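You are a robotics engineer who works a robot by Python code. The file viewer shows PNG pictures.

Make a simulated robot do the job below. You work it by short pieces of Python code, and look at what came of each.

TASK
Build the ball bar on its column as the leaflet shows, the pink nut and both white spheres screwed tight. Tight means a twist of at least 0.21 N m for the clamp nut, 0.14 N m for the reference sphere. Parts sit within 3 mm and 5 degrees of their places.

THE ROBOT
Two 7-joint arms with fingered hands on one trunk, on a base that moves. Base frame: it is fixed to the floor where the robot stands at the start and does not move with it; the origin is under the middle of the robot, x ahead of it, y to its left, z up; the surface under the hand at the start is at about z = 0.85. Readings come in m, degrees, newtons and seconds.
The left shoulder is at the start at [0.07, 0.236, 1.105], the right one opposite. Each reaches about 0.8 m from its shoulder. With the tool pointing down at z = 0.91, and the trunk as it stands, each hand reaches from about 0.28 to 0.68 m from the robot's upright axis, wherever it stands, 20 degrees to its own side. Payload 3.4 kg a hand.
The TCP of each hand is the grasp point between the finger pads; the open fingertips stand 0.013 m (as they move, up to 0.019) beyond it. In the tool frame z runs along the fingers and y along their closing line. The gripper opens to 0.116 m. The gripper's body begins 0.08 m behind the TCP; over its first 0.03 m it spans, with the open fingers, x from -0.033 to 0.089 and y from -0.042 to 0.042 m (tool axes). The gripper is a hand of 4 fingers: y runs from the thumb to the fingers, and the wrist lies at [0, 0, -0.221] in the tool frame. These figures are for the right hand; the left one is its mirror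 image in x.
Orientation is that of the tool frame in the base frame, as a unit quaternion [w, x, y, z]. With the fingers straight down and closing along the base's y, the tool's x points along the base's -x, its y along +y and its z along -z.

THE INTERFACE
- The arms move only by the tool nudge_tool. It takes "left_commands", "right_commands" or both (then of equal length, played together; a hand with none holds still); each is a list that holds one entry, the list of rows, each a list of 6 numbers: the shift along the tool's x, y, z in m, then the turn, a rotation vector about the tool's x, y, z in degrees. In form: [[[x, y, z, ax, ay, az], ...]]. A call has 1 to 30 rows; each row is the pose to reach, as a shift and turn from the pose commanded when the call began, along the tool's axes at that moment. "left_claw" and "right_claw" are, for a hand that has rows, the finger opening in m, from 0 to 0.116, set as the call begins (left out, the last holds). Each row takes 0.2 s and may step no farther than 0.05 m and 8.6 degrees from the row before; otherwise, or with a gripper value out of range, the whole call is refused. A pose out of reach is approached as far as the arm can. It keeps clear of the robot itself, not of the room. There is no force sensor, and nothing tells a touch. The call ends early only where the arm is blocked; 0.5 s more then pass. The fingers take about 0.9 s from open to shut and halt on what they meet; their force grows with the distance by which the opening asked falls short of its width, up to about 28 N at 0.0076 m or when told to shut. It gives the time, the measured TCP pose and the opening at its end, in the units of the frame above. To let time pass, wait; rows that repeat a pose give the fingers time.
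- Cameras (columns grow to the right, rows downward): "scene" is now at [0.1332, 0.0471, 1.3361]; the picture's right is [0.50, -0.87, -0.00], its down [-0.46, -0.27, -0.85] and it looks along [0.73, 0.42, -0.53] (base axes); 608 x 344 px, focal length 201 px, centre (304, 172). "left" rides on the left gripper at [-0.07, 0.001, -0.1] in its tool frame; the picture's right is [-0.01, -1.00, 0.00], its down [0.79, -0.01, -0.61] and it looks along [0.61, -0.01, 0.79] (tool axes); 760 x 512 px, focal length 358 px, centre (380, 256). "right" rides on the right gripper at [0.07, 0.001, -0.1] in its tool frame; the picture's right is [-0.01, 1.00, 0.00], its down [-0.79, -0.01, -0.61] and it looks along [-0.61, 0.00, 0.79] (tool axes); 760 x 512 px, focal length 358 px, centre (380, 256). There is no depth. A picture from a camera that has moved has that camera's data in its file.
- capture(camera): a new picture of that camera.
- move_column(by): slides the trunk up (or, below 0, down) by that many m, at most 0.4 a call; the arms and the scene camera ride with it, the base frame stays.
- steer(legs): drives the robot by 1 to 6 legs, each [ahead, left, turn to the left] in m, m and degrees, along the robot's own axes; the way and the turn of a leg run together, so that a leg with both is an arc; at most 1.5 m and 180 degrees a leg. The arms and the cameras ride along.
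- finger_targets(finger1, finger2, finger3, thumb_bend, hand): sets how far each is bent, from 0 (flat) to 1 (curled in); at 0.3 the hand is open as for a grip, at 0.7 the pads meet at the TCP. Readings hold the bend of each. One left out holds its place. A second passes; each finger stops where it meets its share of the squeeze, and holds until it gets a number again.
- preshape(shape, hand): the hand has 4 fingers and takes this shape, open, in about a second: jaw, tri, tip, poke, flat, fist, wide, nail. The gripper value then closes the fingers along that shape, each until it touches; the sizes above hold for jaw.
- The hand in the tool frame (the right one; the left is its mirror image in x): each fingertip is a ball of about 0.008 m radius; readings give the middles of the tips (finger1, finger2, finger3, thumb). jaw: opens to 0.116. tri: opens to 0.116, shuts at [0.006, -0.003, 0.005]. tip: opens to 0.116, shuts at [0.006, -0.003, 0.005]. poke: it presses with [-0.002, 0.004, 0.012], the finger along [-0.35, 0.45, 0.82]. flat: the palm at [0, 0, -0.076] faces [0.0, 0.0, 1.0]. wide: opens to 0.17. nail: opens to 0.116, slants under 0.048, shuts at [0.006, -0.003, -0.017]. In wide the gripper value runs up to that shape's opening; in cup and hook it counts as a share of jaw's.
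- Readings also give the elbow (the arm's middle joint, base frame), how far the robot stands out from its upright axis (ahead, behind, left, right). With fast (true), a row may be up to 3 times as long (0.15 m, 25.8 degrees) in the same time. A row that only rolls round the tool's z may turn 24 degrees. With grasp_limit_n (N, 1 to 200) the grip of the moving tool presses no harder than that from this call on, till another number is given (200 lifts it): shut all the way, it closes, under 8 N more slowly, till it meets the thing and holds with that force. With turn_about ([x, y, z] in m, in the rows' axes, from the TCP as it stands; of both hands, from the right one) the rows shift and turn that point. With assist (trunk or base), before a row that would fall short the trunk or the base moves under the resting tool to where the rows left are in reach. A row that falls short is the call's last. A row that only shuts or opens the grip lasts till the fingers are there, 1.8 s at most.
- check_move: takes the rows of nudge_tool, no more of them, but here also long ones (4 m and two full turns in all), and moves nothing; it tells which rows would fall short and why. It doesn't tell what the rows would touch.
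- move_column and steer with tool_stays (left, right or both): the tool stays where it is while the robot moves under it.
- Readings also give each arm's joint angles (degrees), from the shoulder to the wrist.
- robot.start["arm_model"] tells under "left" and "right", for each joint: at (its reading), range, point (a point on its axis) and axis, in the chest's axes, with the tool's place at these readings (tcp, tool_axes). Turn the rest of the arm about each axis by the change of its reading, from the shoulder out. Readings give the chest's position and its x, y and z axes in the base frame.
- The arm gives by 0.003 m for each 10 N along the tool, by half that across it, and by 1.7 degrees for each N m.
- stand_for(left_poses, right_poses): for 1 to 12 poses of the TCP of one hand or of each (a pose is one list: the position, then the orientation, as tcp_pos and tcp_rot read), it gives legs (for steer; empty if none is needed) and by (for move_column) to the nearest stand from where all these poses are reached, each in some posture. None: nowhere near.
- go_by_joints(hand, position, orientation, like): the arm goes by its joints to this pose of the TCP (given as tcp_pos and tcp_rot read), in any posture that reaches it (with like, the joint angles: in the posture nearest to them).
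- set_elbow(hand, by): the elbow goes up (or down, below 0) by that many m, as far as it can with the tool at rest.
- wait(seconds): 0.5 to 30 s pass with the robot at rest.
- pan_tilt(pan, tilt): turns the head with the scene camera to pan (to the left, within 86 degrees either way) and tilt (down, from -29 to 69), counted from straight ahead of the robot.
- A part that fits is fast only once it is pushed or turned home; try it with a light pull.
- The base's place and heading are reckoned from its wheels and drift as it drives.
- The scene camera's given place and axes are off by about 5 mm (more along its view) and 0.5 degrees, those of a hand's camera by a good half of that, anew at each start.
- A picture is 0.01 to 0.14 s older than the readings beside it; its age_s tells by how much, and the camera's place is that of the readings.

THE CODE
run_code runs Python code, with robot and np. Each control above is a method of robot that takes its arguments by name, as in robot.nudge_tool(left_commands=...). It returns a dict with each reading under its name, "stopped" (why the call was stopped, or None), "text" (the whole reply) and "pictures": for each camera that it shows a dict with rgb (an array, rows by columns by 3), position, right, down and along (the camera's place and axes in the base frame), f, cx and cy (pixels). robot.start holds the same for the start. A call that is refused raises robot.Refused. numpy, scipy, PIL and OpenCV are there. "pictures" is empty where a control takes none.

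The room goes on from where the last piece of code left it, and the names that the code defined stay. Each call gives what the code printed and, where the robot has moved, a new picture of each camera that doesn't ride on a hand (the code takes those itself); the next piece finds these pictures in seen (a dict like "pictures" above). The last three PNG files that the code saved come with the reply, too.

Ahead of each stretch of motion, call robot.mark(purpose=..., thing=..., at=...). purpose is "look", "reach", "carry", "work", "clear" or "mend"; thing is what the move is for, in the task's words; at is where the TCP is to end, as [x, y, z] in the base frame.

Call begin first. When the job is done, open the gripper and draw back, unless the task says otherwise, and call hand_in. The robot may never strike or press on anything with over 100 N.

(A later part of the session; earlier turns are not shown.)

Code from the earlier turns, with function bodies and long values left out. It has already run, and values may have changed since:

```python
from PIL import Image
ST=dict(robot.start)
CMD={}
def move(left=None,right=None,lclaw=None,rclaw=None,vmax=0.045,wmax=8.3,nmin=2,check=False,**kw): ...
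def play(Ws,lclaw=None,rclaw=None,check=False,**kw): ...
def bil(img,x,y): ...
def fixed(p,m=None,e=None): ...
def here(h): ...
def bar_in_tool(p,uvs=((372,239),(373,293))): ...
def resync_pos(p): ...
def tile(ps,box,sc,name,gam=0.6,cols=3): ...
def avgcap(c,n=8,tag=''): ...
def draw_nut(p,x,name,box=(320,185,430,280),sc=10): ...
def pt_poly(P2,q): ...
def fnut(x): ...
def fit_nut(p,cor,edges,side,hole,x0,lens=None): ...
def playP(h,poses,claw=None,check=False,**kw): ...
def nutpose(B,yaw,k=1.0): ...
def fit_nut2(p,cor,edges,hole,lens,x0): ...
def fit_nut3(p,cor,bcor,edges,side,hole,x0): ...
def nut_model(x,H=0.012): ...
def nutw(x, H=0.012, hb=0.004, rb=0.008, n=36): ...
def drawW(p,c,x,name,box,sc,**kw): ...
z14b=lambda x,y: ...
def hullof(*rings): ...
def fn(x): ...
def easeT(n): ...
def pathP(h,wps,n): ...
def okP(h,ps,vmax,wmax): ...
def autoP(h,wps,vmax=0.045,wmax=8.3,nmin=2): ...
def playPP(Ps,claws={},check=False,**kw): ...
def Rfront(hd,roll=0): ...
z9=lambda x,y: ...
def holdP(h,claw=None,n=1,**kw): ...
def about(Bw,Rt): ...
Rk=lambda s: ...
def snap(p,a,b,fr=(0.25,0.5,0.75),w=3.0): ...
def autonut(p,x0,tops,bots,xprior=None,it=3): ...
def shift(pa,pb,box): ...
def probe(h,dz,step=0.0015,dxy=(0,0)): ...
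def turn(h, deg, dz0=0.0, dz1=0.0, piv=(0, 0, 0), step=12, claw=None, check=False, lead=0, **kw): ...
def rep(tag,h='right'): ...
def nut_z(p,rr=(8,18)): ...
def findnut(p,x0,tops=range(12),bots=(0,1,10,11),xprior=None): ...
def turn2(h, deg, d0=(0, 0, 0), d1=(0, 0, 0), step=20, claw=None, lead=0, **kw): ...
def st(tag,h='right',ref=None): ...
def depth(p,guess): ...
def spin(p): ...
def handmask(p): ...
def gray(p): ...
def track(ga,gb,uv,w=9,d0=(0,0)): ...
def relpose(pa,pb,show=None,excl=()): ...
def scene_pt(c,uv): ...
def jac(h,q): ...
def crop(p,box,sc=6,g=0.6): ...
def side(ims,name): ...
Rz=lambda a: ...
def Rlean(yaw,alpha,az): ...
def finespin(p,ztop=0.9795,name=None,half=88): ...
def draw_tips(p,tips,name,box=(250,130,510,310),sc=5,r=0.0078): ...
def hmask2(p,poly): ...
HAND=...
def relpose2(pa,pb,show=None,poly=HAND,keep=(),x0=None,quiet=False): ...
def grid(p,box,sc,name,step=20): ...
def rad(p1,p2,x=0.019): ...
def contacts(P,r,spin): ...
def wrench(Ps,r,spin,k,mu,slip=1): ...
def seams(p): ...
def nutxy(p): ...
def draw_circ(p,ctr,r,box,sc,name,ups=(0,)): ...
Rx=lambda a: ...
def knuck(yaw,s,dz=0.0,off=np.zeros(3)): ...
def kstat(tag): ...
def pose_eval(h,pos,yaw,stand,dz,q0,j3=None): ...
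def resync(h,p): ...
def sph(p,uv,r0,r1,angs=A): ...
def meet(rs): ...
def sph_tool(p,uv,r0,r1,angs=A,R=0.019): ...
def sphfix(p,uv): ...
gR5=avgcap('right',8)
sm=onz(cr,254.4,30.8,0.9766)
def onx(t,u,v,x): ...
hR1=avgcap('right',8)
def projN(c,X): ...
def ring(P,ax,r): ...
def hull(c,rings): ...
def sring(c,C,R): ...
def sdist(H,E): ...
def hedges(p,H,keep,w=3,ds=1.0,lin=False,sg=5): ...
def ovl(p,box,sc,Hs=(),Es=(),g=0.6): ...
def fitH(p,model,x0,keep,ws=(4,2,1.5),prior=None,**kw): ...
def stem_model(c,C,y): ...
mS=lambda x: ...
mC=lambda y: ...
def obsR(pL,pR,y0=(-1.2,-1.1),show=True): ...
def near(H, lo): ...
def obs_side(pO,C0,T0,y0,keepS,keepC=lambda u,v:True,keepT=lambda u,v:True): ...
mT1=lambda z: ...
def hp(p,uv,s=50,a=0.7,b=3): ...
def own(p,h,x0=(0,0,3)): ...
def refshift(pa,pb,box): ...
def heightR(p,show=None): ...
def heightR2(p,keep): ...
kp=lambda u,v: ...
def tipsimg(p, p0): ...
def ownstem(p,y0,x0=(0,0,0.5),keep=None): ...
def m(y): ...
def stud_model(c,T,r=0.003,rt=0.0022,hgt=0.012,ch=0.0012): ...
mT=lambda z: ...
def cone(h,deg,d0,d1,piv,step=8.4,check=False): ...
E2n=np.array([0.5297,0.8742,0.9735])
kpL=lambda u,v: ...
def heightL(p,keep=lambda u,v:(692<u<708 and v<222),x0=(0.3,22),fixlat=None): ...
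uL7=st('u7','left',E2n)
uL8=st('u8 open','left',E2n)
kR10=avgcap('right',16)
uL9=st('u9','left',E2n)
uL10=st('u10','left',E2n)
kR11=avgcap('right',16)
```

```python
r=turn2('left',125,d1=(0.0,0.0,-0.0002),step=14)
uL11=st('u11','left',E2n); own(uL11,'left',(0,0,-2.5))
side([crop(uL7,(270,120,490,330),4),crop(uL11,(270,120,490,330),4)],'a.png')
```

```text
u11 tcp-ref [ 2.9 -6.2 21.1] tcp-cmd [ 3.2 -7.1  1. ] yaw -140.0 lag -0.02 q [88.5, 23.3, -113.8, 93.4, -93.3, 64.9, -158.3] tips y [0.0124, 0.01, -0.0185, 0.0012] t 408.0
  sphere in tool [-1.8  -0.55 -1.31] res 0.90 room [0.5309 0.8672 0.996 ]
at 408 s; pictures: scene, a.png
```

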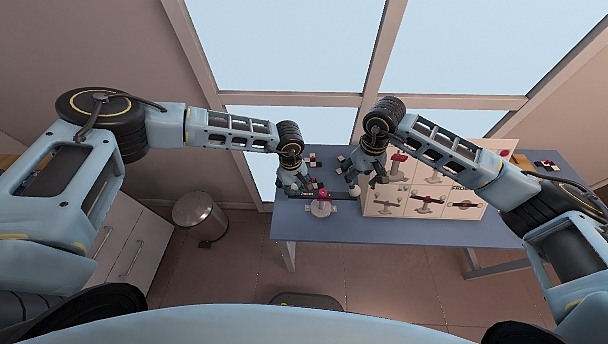

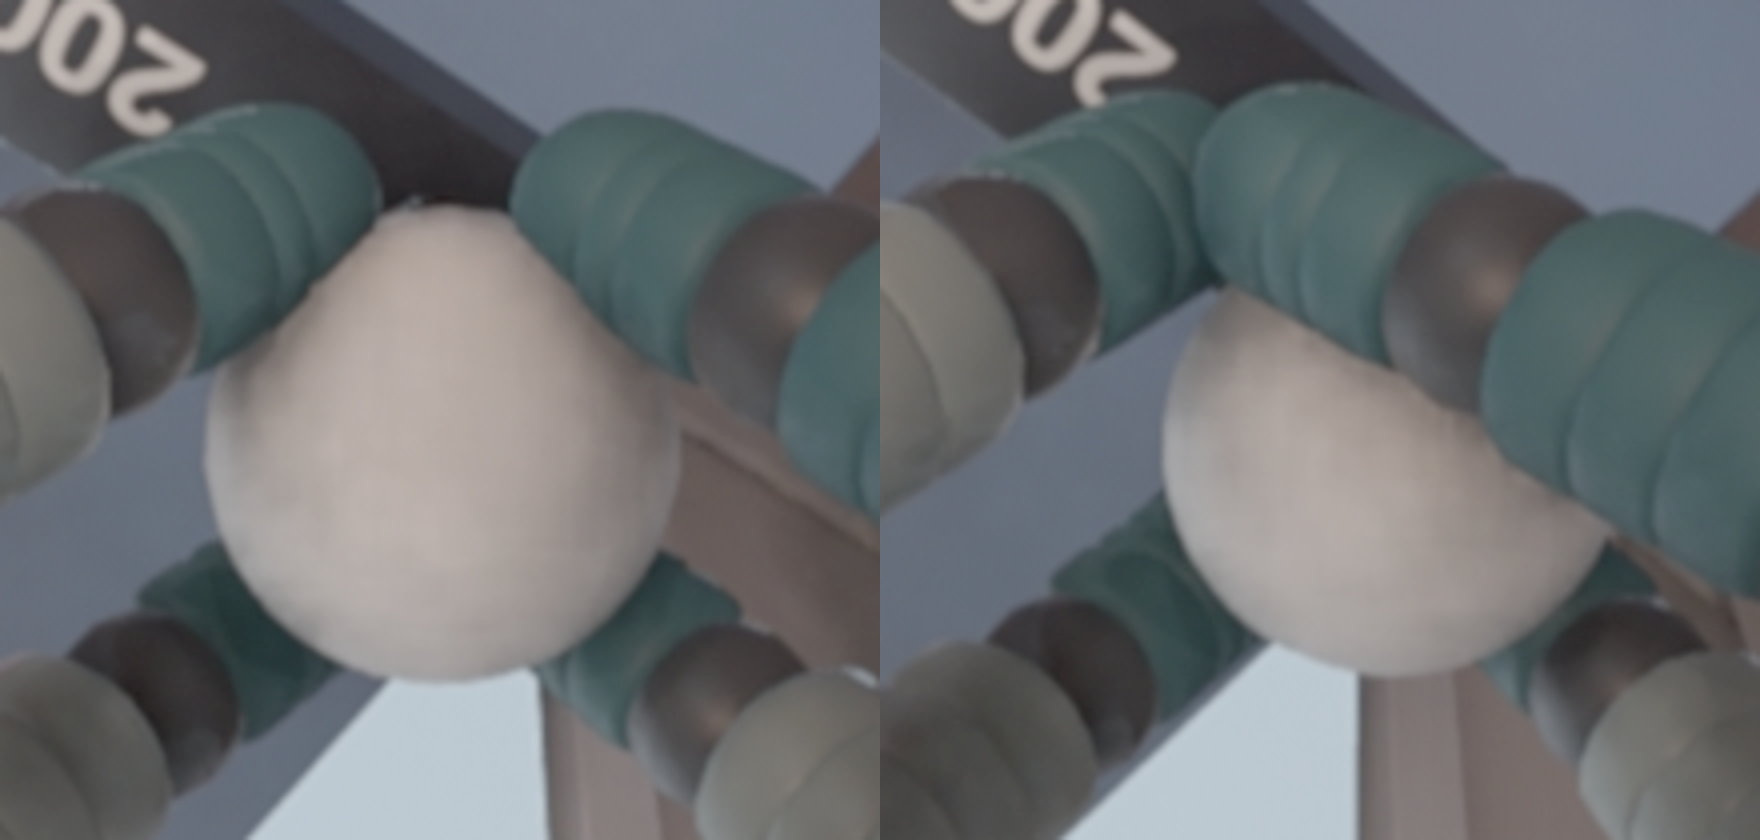

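```python
r=holdP('left',0.040,1)
uL12=st('u12 open','left',E2n); xo,C=own(uL12,'left'); kR12=avgcap('right',16); print(ST['left_fingertips'])
side([crop(kR12,(650,170,760,280),7),crop(uL12,(230,100,530,357),3)],'a.png')
```

```text
u12 open tcp-ref [ 0.2 -0.9 20.8] tcp-cmd [ 0.5 -1.8  0.7] yaw -140.0 lag -0.04 q [88.6, 23.3, -113.9, 93.4, -93.2, 65.4, -158.5] tips y [0.0285, 0.0282, -0.0289, -0.028] t 409.3
  sphere in tool [ 0.9  -1.09  2.43] res 0.10 room [0.5299 0.8747 0.9919]
[[-0.0188, 0.0285, 0.005], [0.0193, 0.0282, 0.0042], [0.0183, -0.0289, 0.0053], [-0.0191, -0.028, 0.0046]]
at 409 s; pictures: scene, a.png
```

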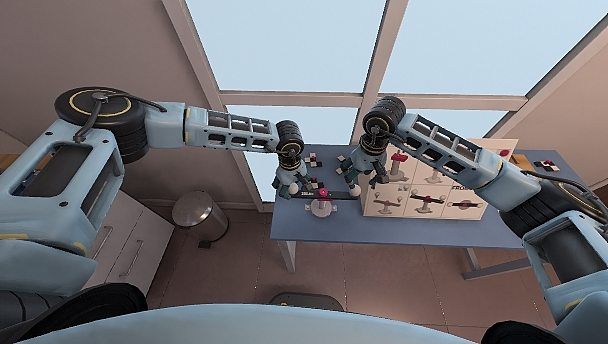

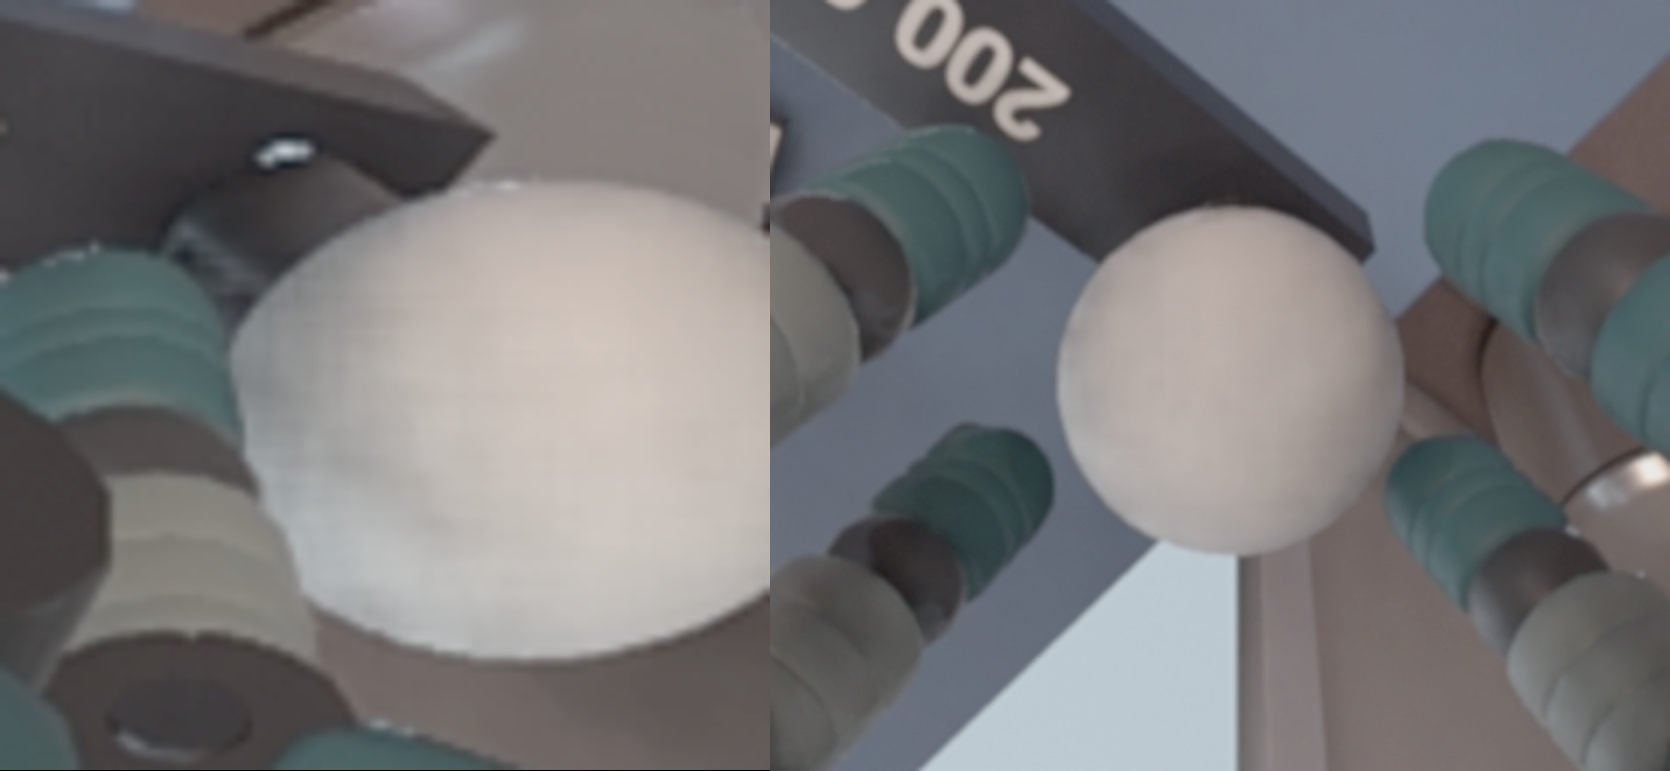

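```python
heightL(kR12,lambda u,v:(688<u<712 and v<222) or (v>250 and 700<u<748),(0,19.1))
d=CMD['left']['R']@np.array([0.0006,-0.0009,0]); d[2]=0.0012
r=turn2('left',-25,d1=d,step=12)
H=here('left')
r=play({'left':[H+[0,0,-0.0004*k,0] for k in (1,2,3,3,3,3,3)]},lclaw=0.011)
uL13=st('u13 grip','left',E2n); own(uL13,'left',(0,0,0))
r=turn2('left',12,step=4)
uL14=st('u14 load','left',E2n); own(uL14,'left',(0,0,0))
x=relpose2(uL13,uL14,poly=[[(760-u,v) for u,v in P_] for P_ in HAND]); print('lag',12-x[5])
side([crop(uL13,(270,120,490,330),4),crop(uL14,(270,120,490,330),4)],'a.png')
```

```text
ref shift [0.03 0.78] lateral -0.18  centre over stud top 18.97  res 0.19
u13 grip tcp-ref [-0.   0.8 19.6] tcp-cmd [ 0.4 -1.1 -0.5] yaw -115.0 lag -0.37 q [88.6, 23.4, -114.4, 93.6, -93.3, 65.0, -133.7] tips y [0.0136, 0.0122, -0.013, -0.014] t 412.5
  sphere in tool [-0.36  0.06  0.4 ] res 0.10 room [0.5296 0.8747 0.9927]
u14 load tcp-ref [ 0.8  0.2 16.8] tcp-cmd [ 1.2 -1.8 -3.3] yaw -127.0 lag 0.40 q [88.4, 23.4, -114.5, 93.5, -93.5, 64.7, -144.9] tips y [0.0127, 0.0076, -0.0102, -0.01] t 414.1
  sphere in tool [-0.31 -0.45 -1.16] res 0.12 room [0.5299 0.8744 0.9914]
u13 grip -> u14 load shift [0.12 0.8  1.78] turn [-0.046 -0.088 11.229] sd [0.017 0.088 0.061 0.034 0.019 0.02 ] 147 / 162
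lag 0.7712204027983809
at 414 s; pictures: scene, a.png
```

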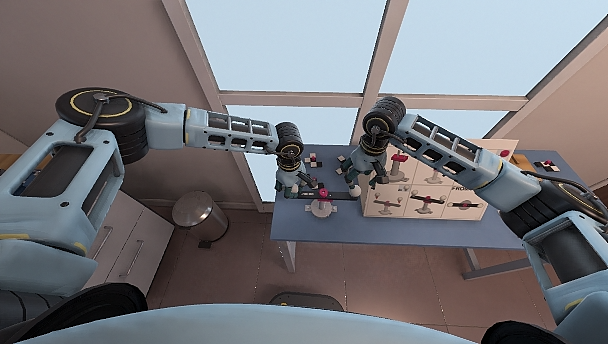

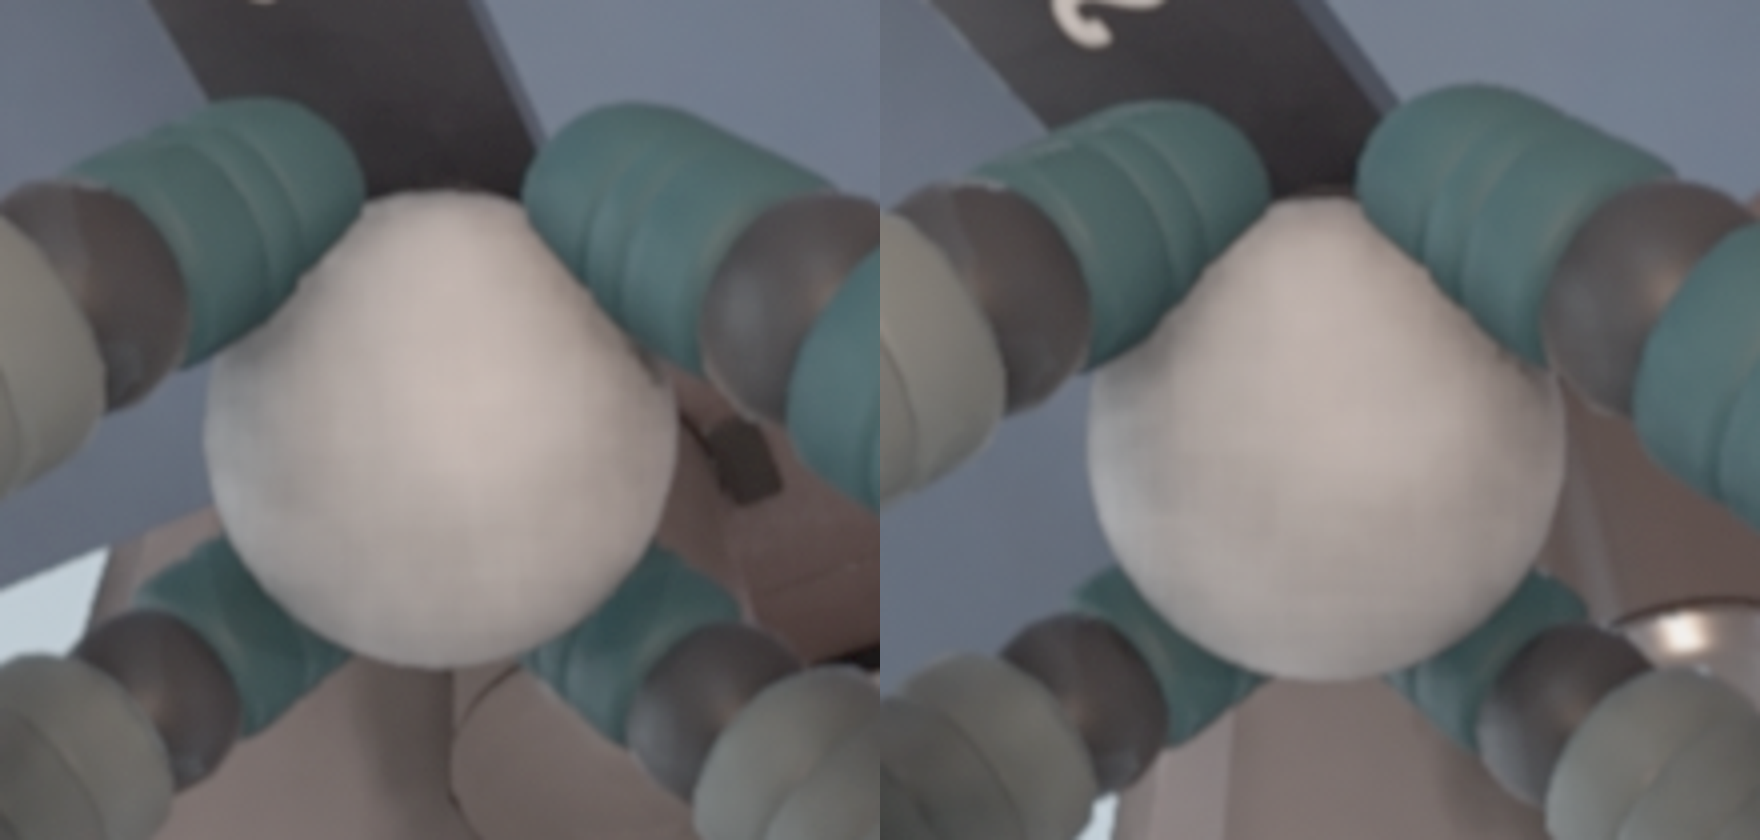

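```python
uL14=avgcap('left',12,'u14')
robot.mark(purpose='clear',thing='left white sphere',at=[0.53,0.875,1.07])
r=holdP('left',0.046,1)
uL15=st('u15 open','left',E2n); own(uL15,'left'); kR13=avgcap('right',16)
HANDL=[[(760-u,v) for u,v in P_] for P_ in HAND]
x=relpose2(uL14,uL15,poly=HANDL); print('twist ~ %.2f'%(x[5]/1.72))
side([heightL(kR13,lambda u,v:(692<u<720 and v<222) or (v>250 and 715<u<748),(0,19.0)),crop(kR13,(330,90,660,260),3)],'a.png')
```

```text
u15 open tcp-ref [ 0.2 -0.  21. ] tcp-cmd [ 0.6 -2.   0.9] yaw -127.0 lag -0.07 q [88.8, 23.5, -114.4, 93.8, -93.4, 64.9, -145.2] tips y [0.0318, 0.0323, -0.0305, -0.031] t 415.5
  sphere in tool [-0.06  0.55  2.4 ] res 0.11 room [0.5303 0.8738 0.9921]
u14 -> u15 open shift [-0.43 -0.91 -3.55] turn [-0.135  0.188  0.45 ] sd [0.008 0.013 0.034 0.005 0.005 0.004] 198 / 247
twist ~ 0.26
  ref shift [-0.51  0.55] lateral -0.21  centre over stud top 19.06  res 0.21
at 415 s; pictures: scene, a.png
```

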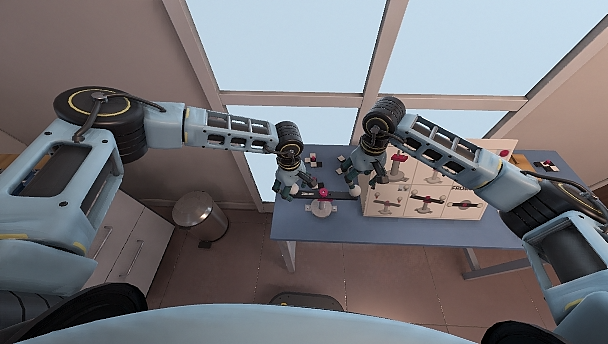

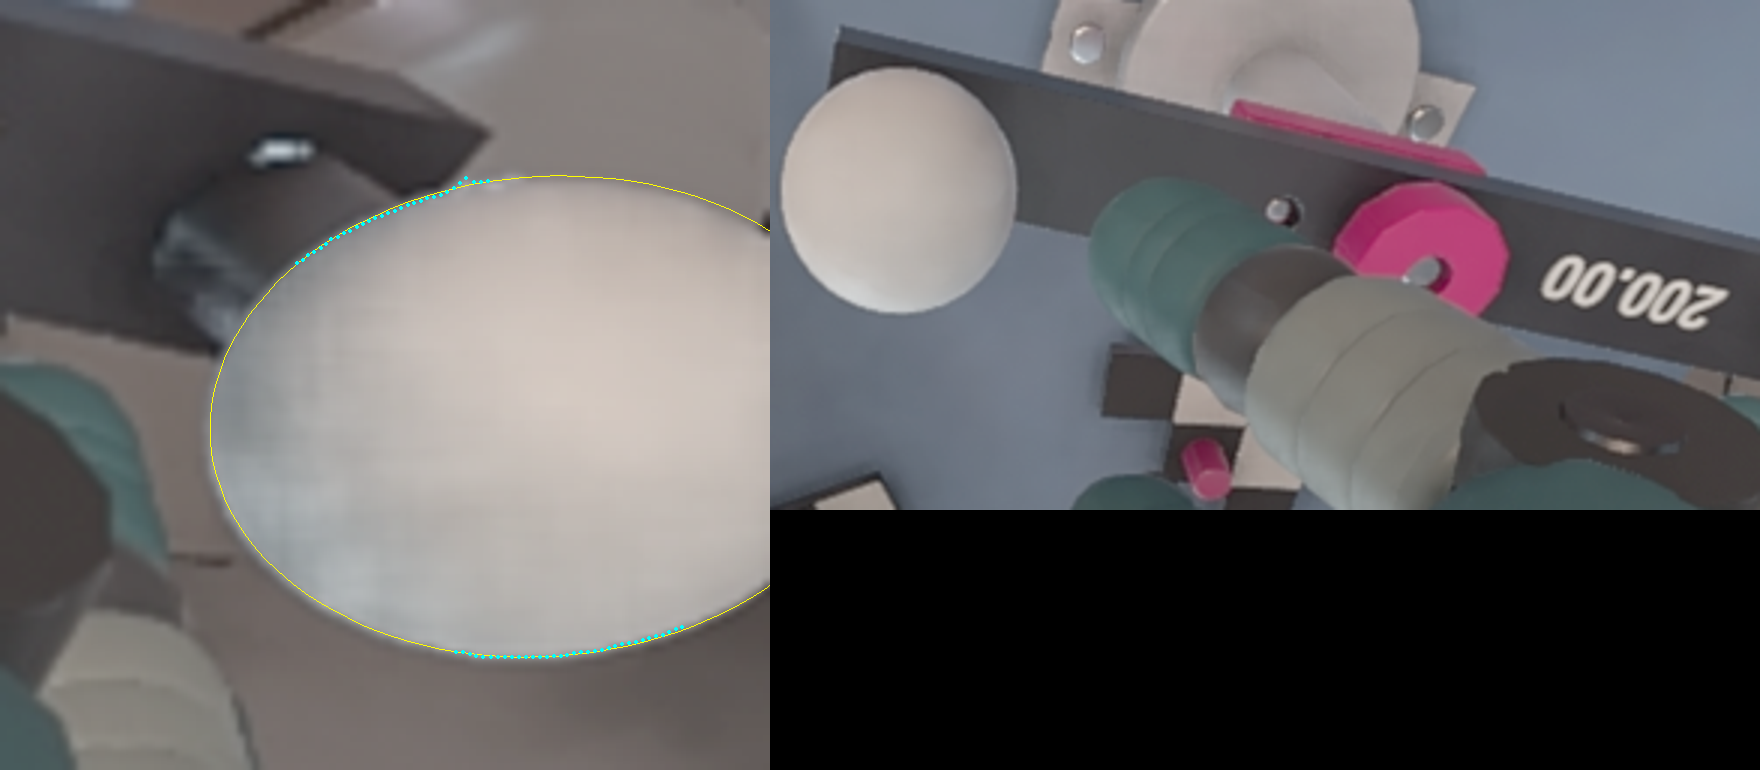

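```python
robot.mark(purpose='clear',thing='finished ball bar',at=[0.49,0.92,1.17])
L=here('left'); R_=here('right')
r=move(left=[L+[0,0,0.045,0],(0.49,0.92,1.17,L[3])],right=[R_+[0,0,0.02,0],(0.495,0.65,1.17,R_[3])],lclaw=0.075,rclaw=0.075,vmax=0.035)
fL=avgcap('left',12); fR=avgcap('right',12); fS=avgcap('scene',12)
side([crop(fL,(0,0,760,512),1,0.7),crop(fR,(0,0,760,512),1,0.7)],'a.png')
crop(fS,(260,130,600,260),5,0.8).save('b.png')
print(ST['left_tcp_pos'],ST['right_tcp_pos'],ST['left_finger_gap'],ST['right_finger_gap'])
```

```text
[0.4895, 0.9182, 1.1704] [0.4958, 0.6512, 1.1709] 0.0744 0.0744
at 418 s; pictures: scene, a.png, b.png
```

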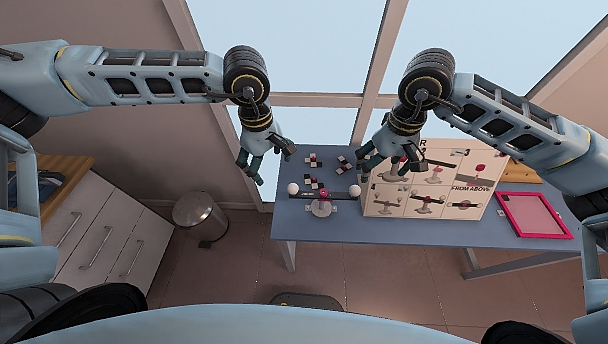

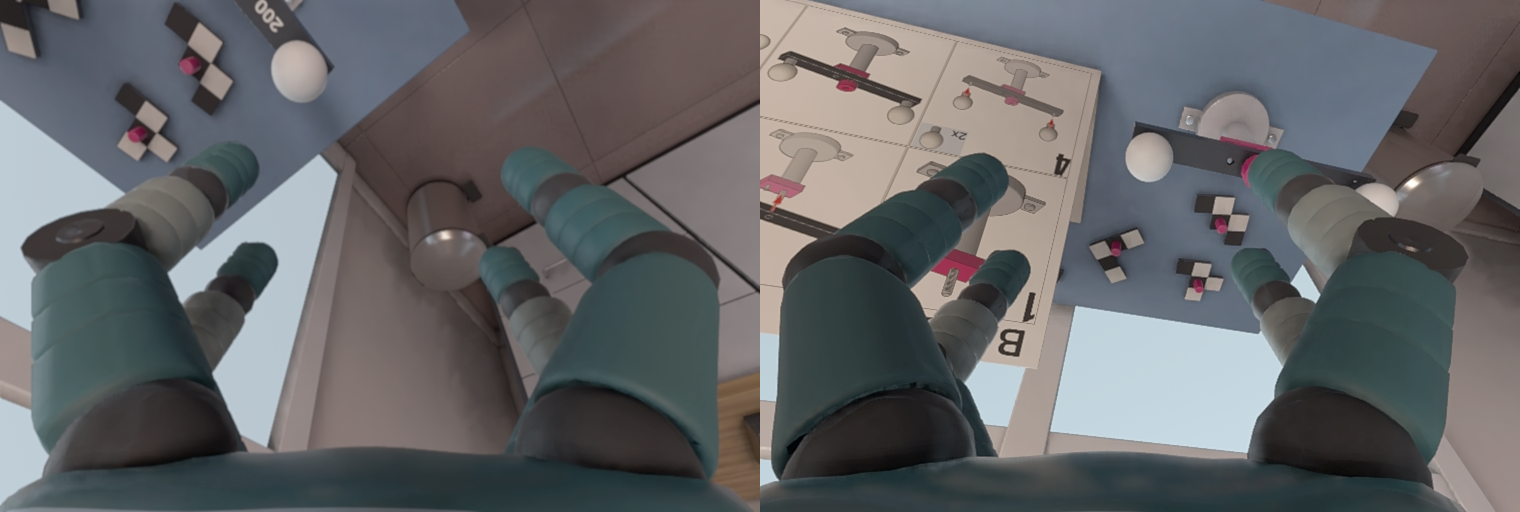

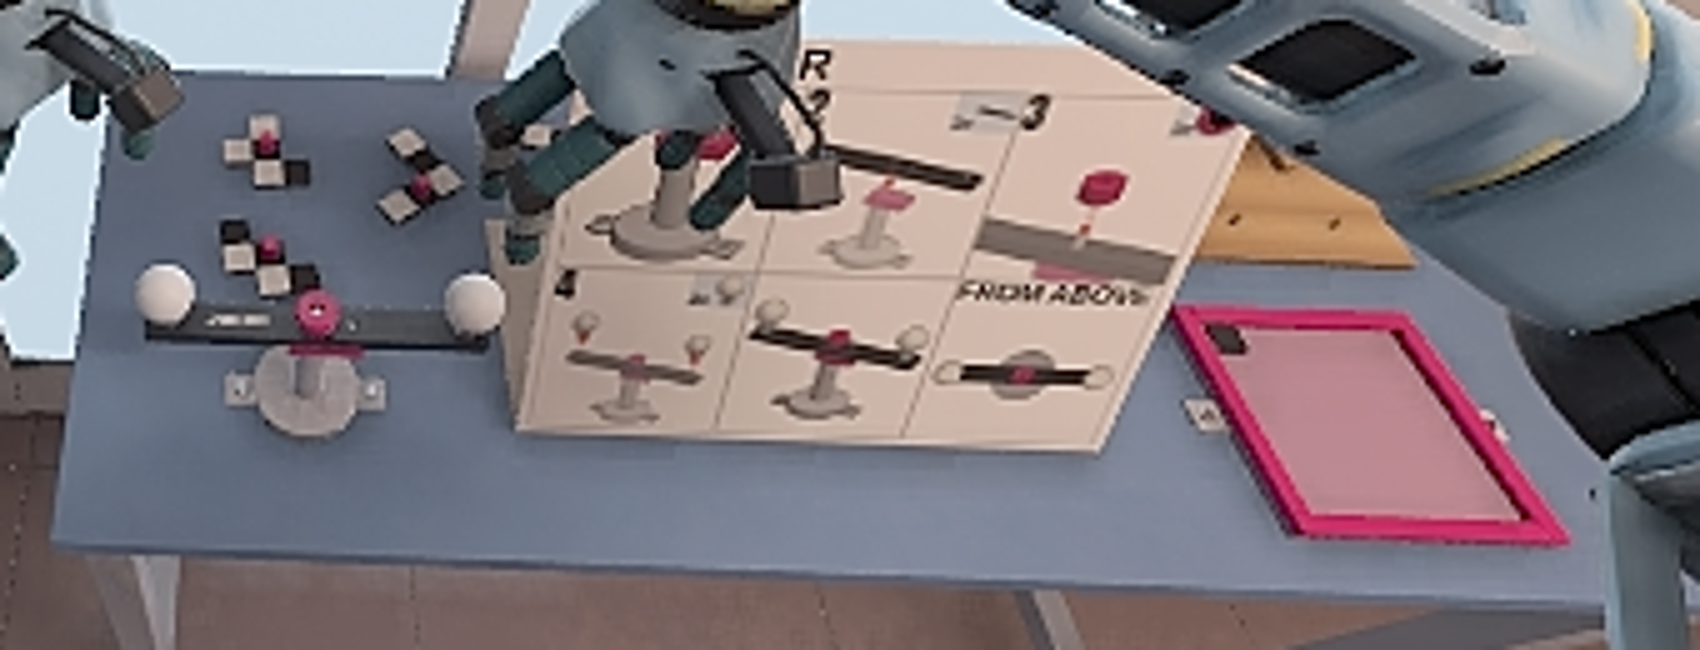

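```python
def ball(p,C0,keep=lambda u,v:True):
    c=fixed(p); d0=C0-c['position']; d0/=np.linalg.norm(d0)
    mS=lambda x:hull(c,[sring(c,C0+x/1000,0.019)])
    x,E,e=fitH(p,mS,[0,0,0],keep,ws=(4,2,1.5),lin=True,sg=8,prior=lambda y:[y[2]*3]); return C0+x/1000,e
A1=ball(fR,np.array([0.5355,0.673,0.9927])); A2=ball(fL,np.array([0.5297,0.874,0.9925])); print(A1,A2,np.linalg.norm(A1[0]-A2[0]))
def top(p,C,z,n=400,s=0.045):
    c=fixed(p); g=(np.arange(n)+0.5)/n*s-s/2; X=np.stack([C[0]-g[:,None]+0*g[None],C[1]-g[None]+0*g[:,None],np.full((n,n),z)],-1).reshape(-1,3); U=projN(c,X)
    a=bil(p['rgb'],U[:,0],U[:,1]).reshape(n,n,3); return Image.fromarray((255*(a/255)**0.7).astype(np.uint8))
side([top(gR5,sm,0.979),top(hR1,sm,0.979),top(kR13,sm,0.979),top(uL15,sm,0.979),top(fR,sm,0.979)],'a.png')
```

```text
(array([0.5352, 0.673 , 0.9926]), np.float64(0.10056864279377367)) (array([0.5304, 0.8741, 0.9922]), np.float64(0.10241614252964365)) 0.20113089036228832
at 418 s; pictures: a.png
```

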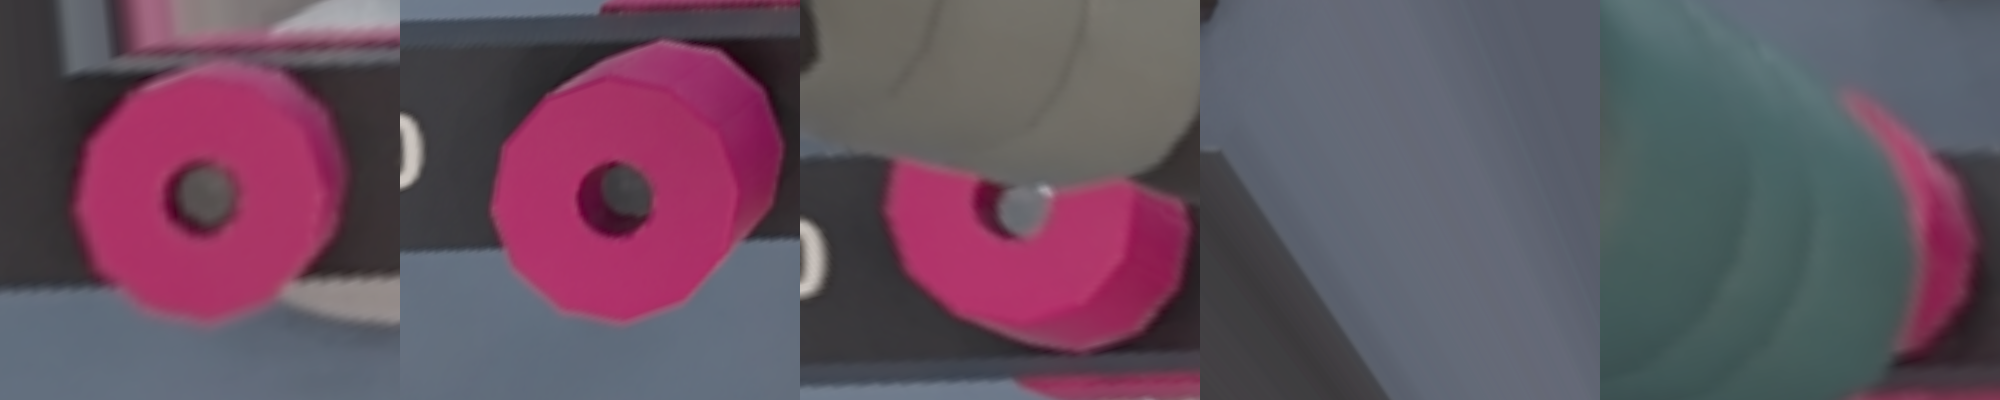

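Request:
hand_in()

```text
Handed in.
```

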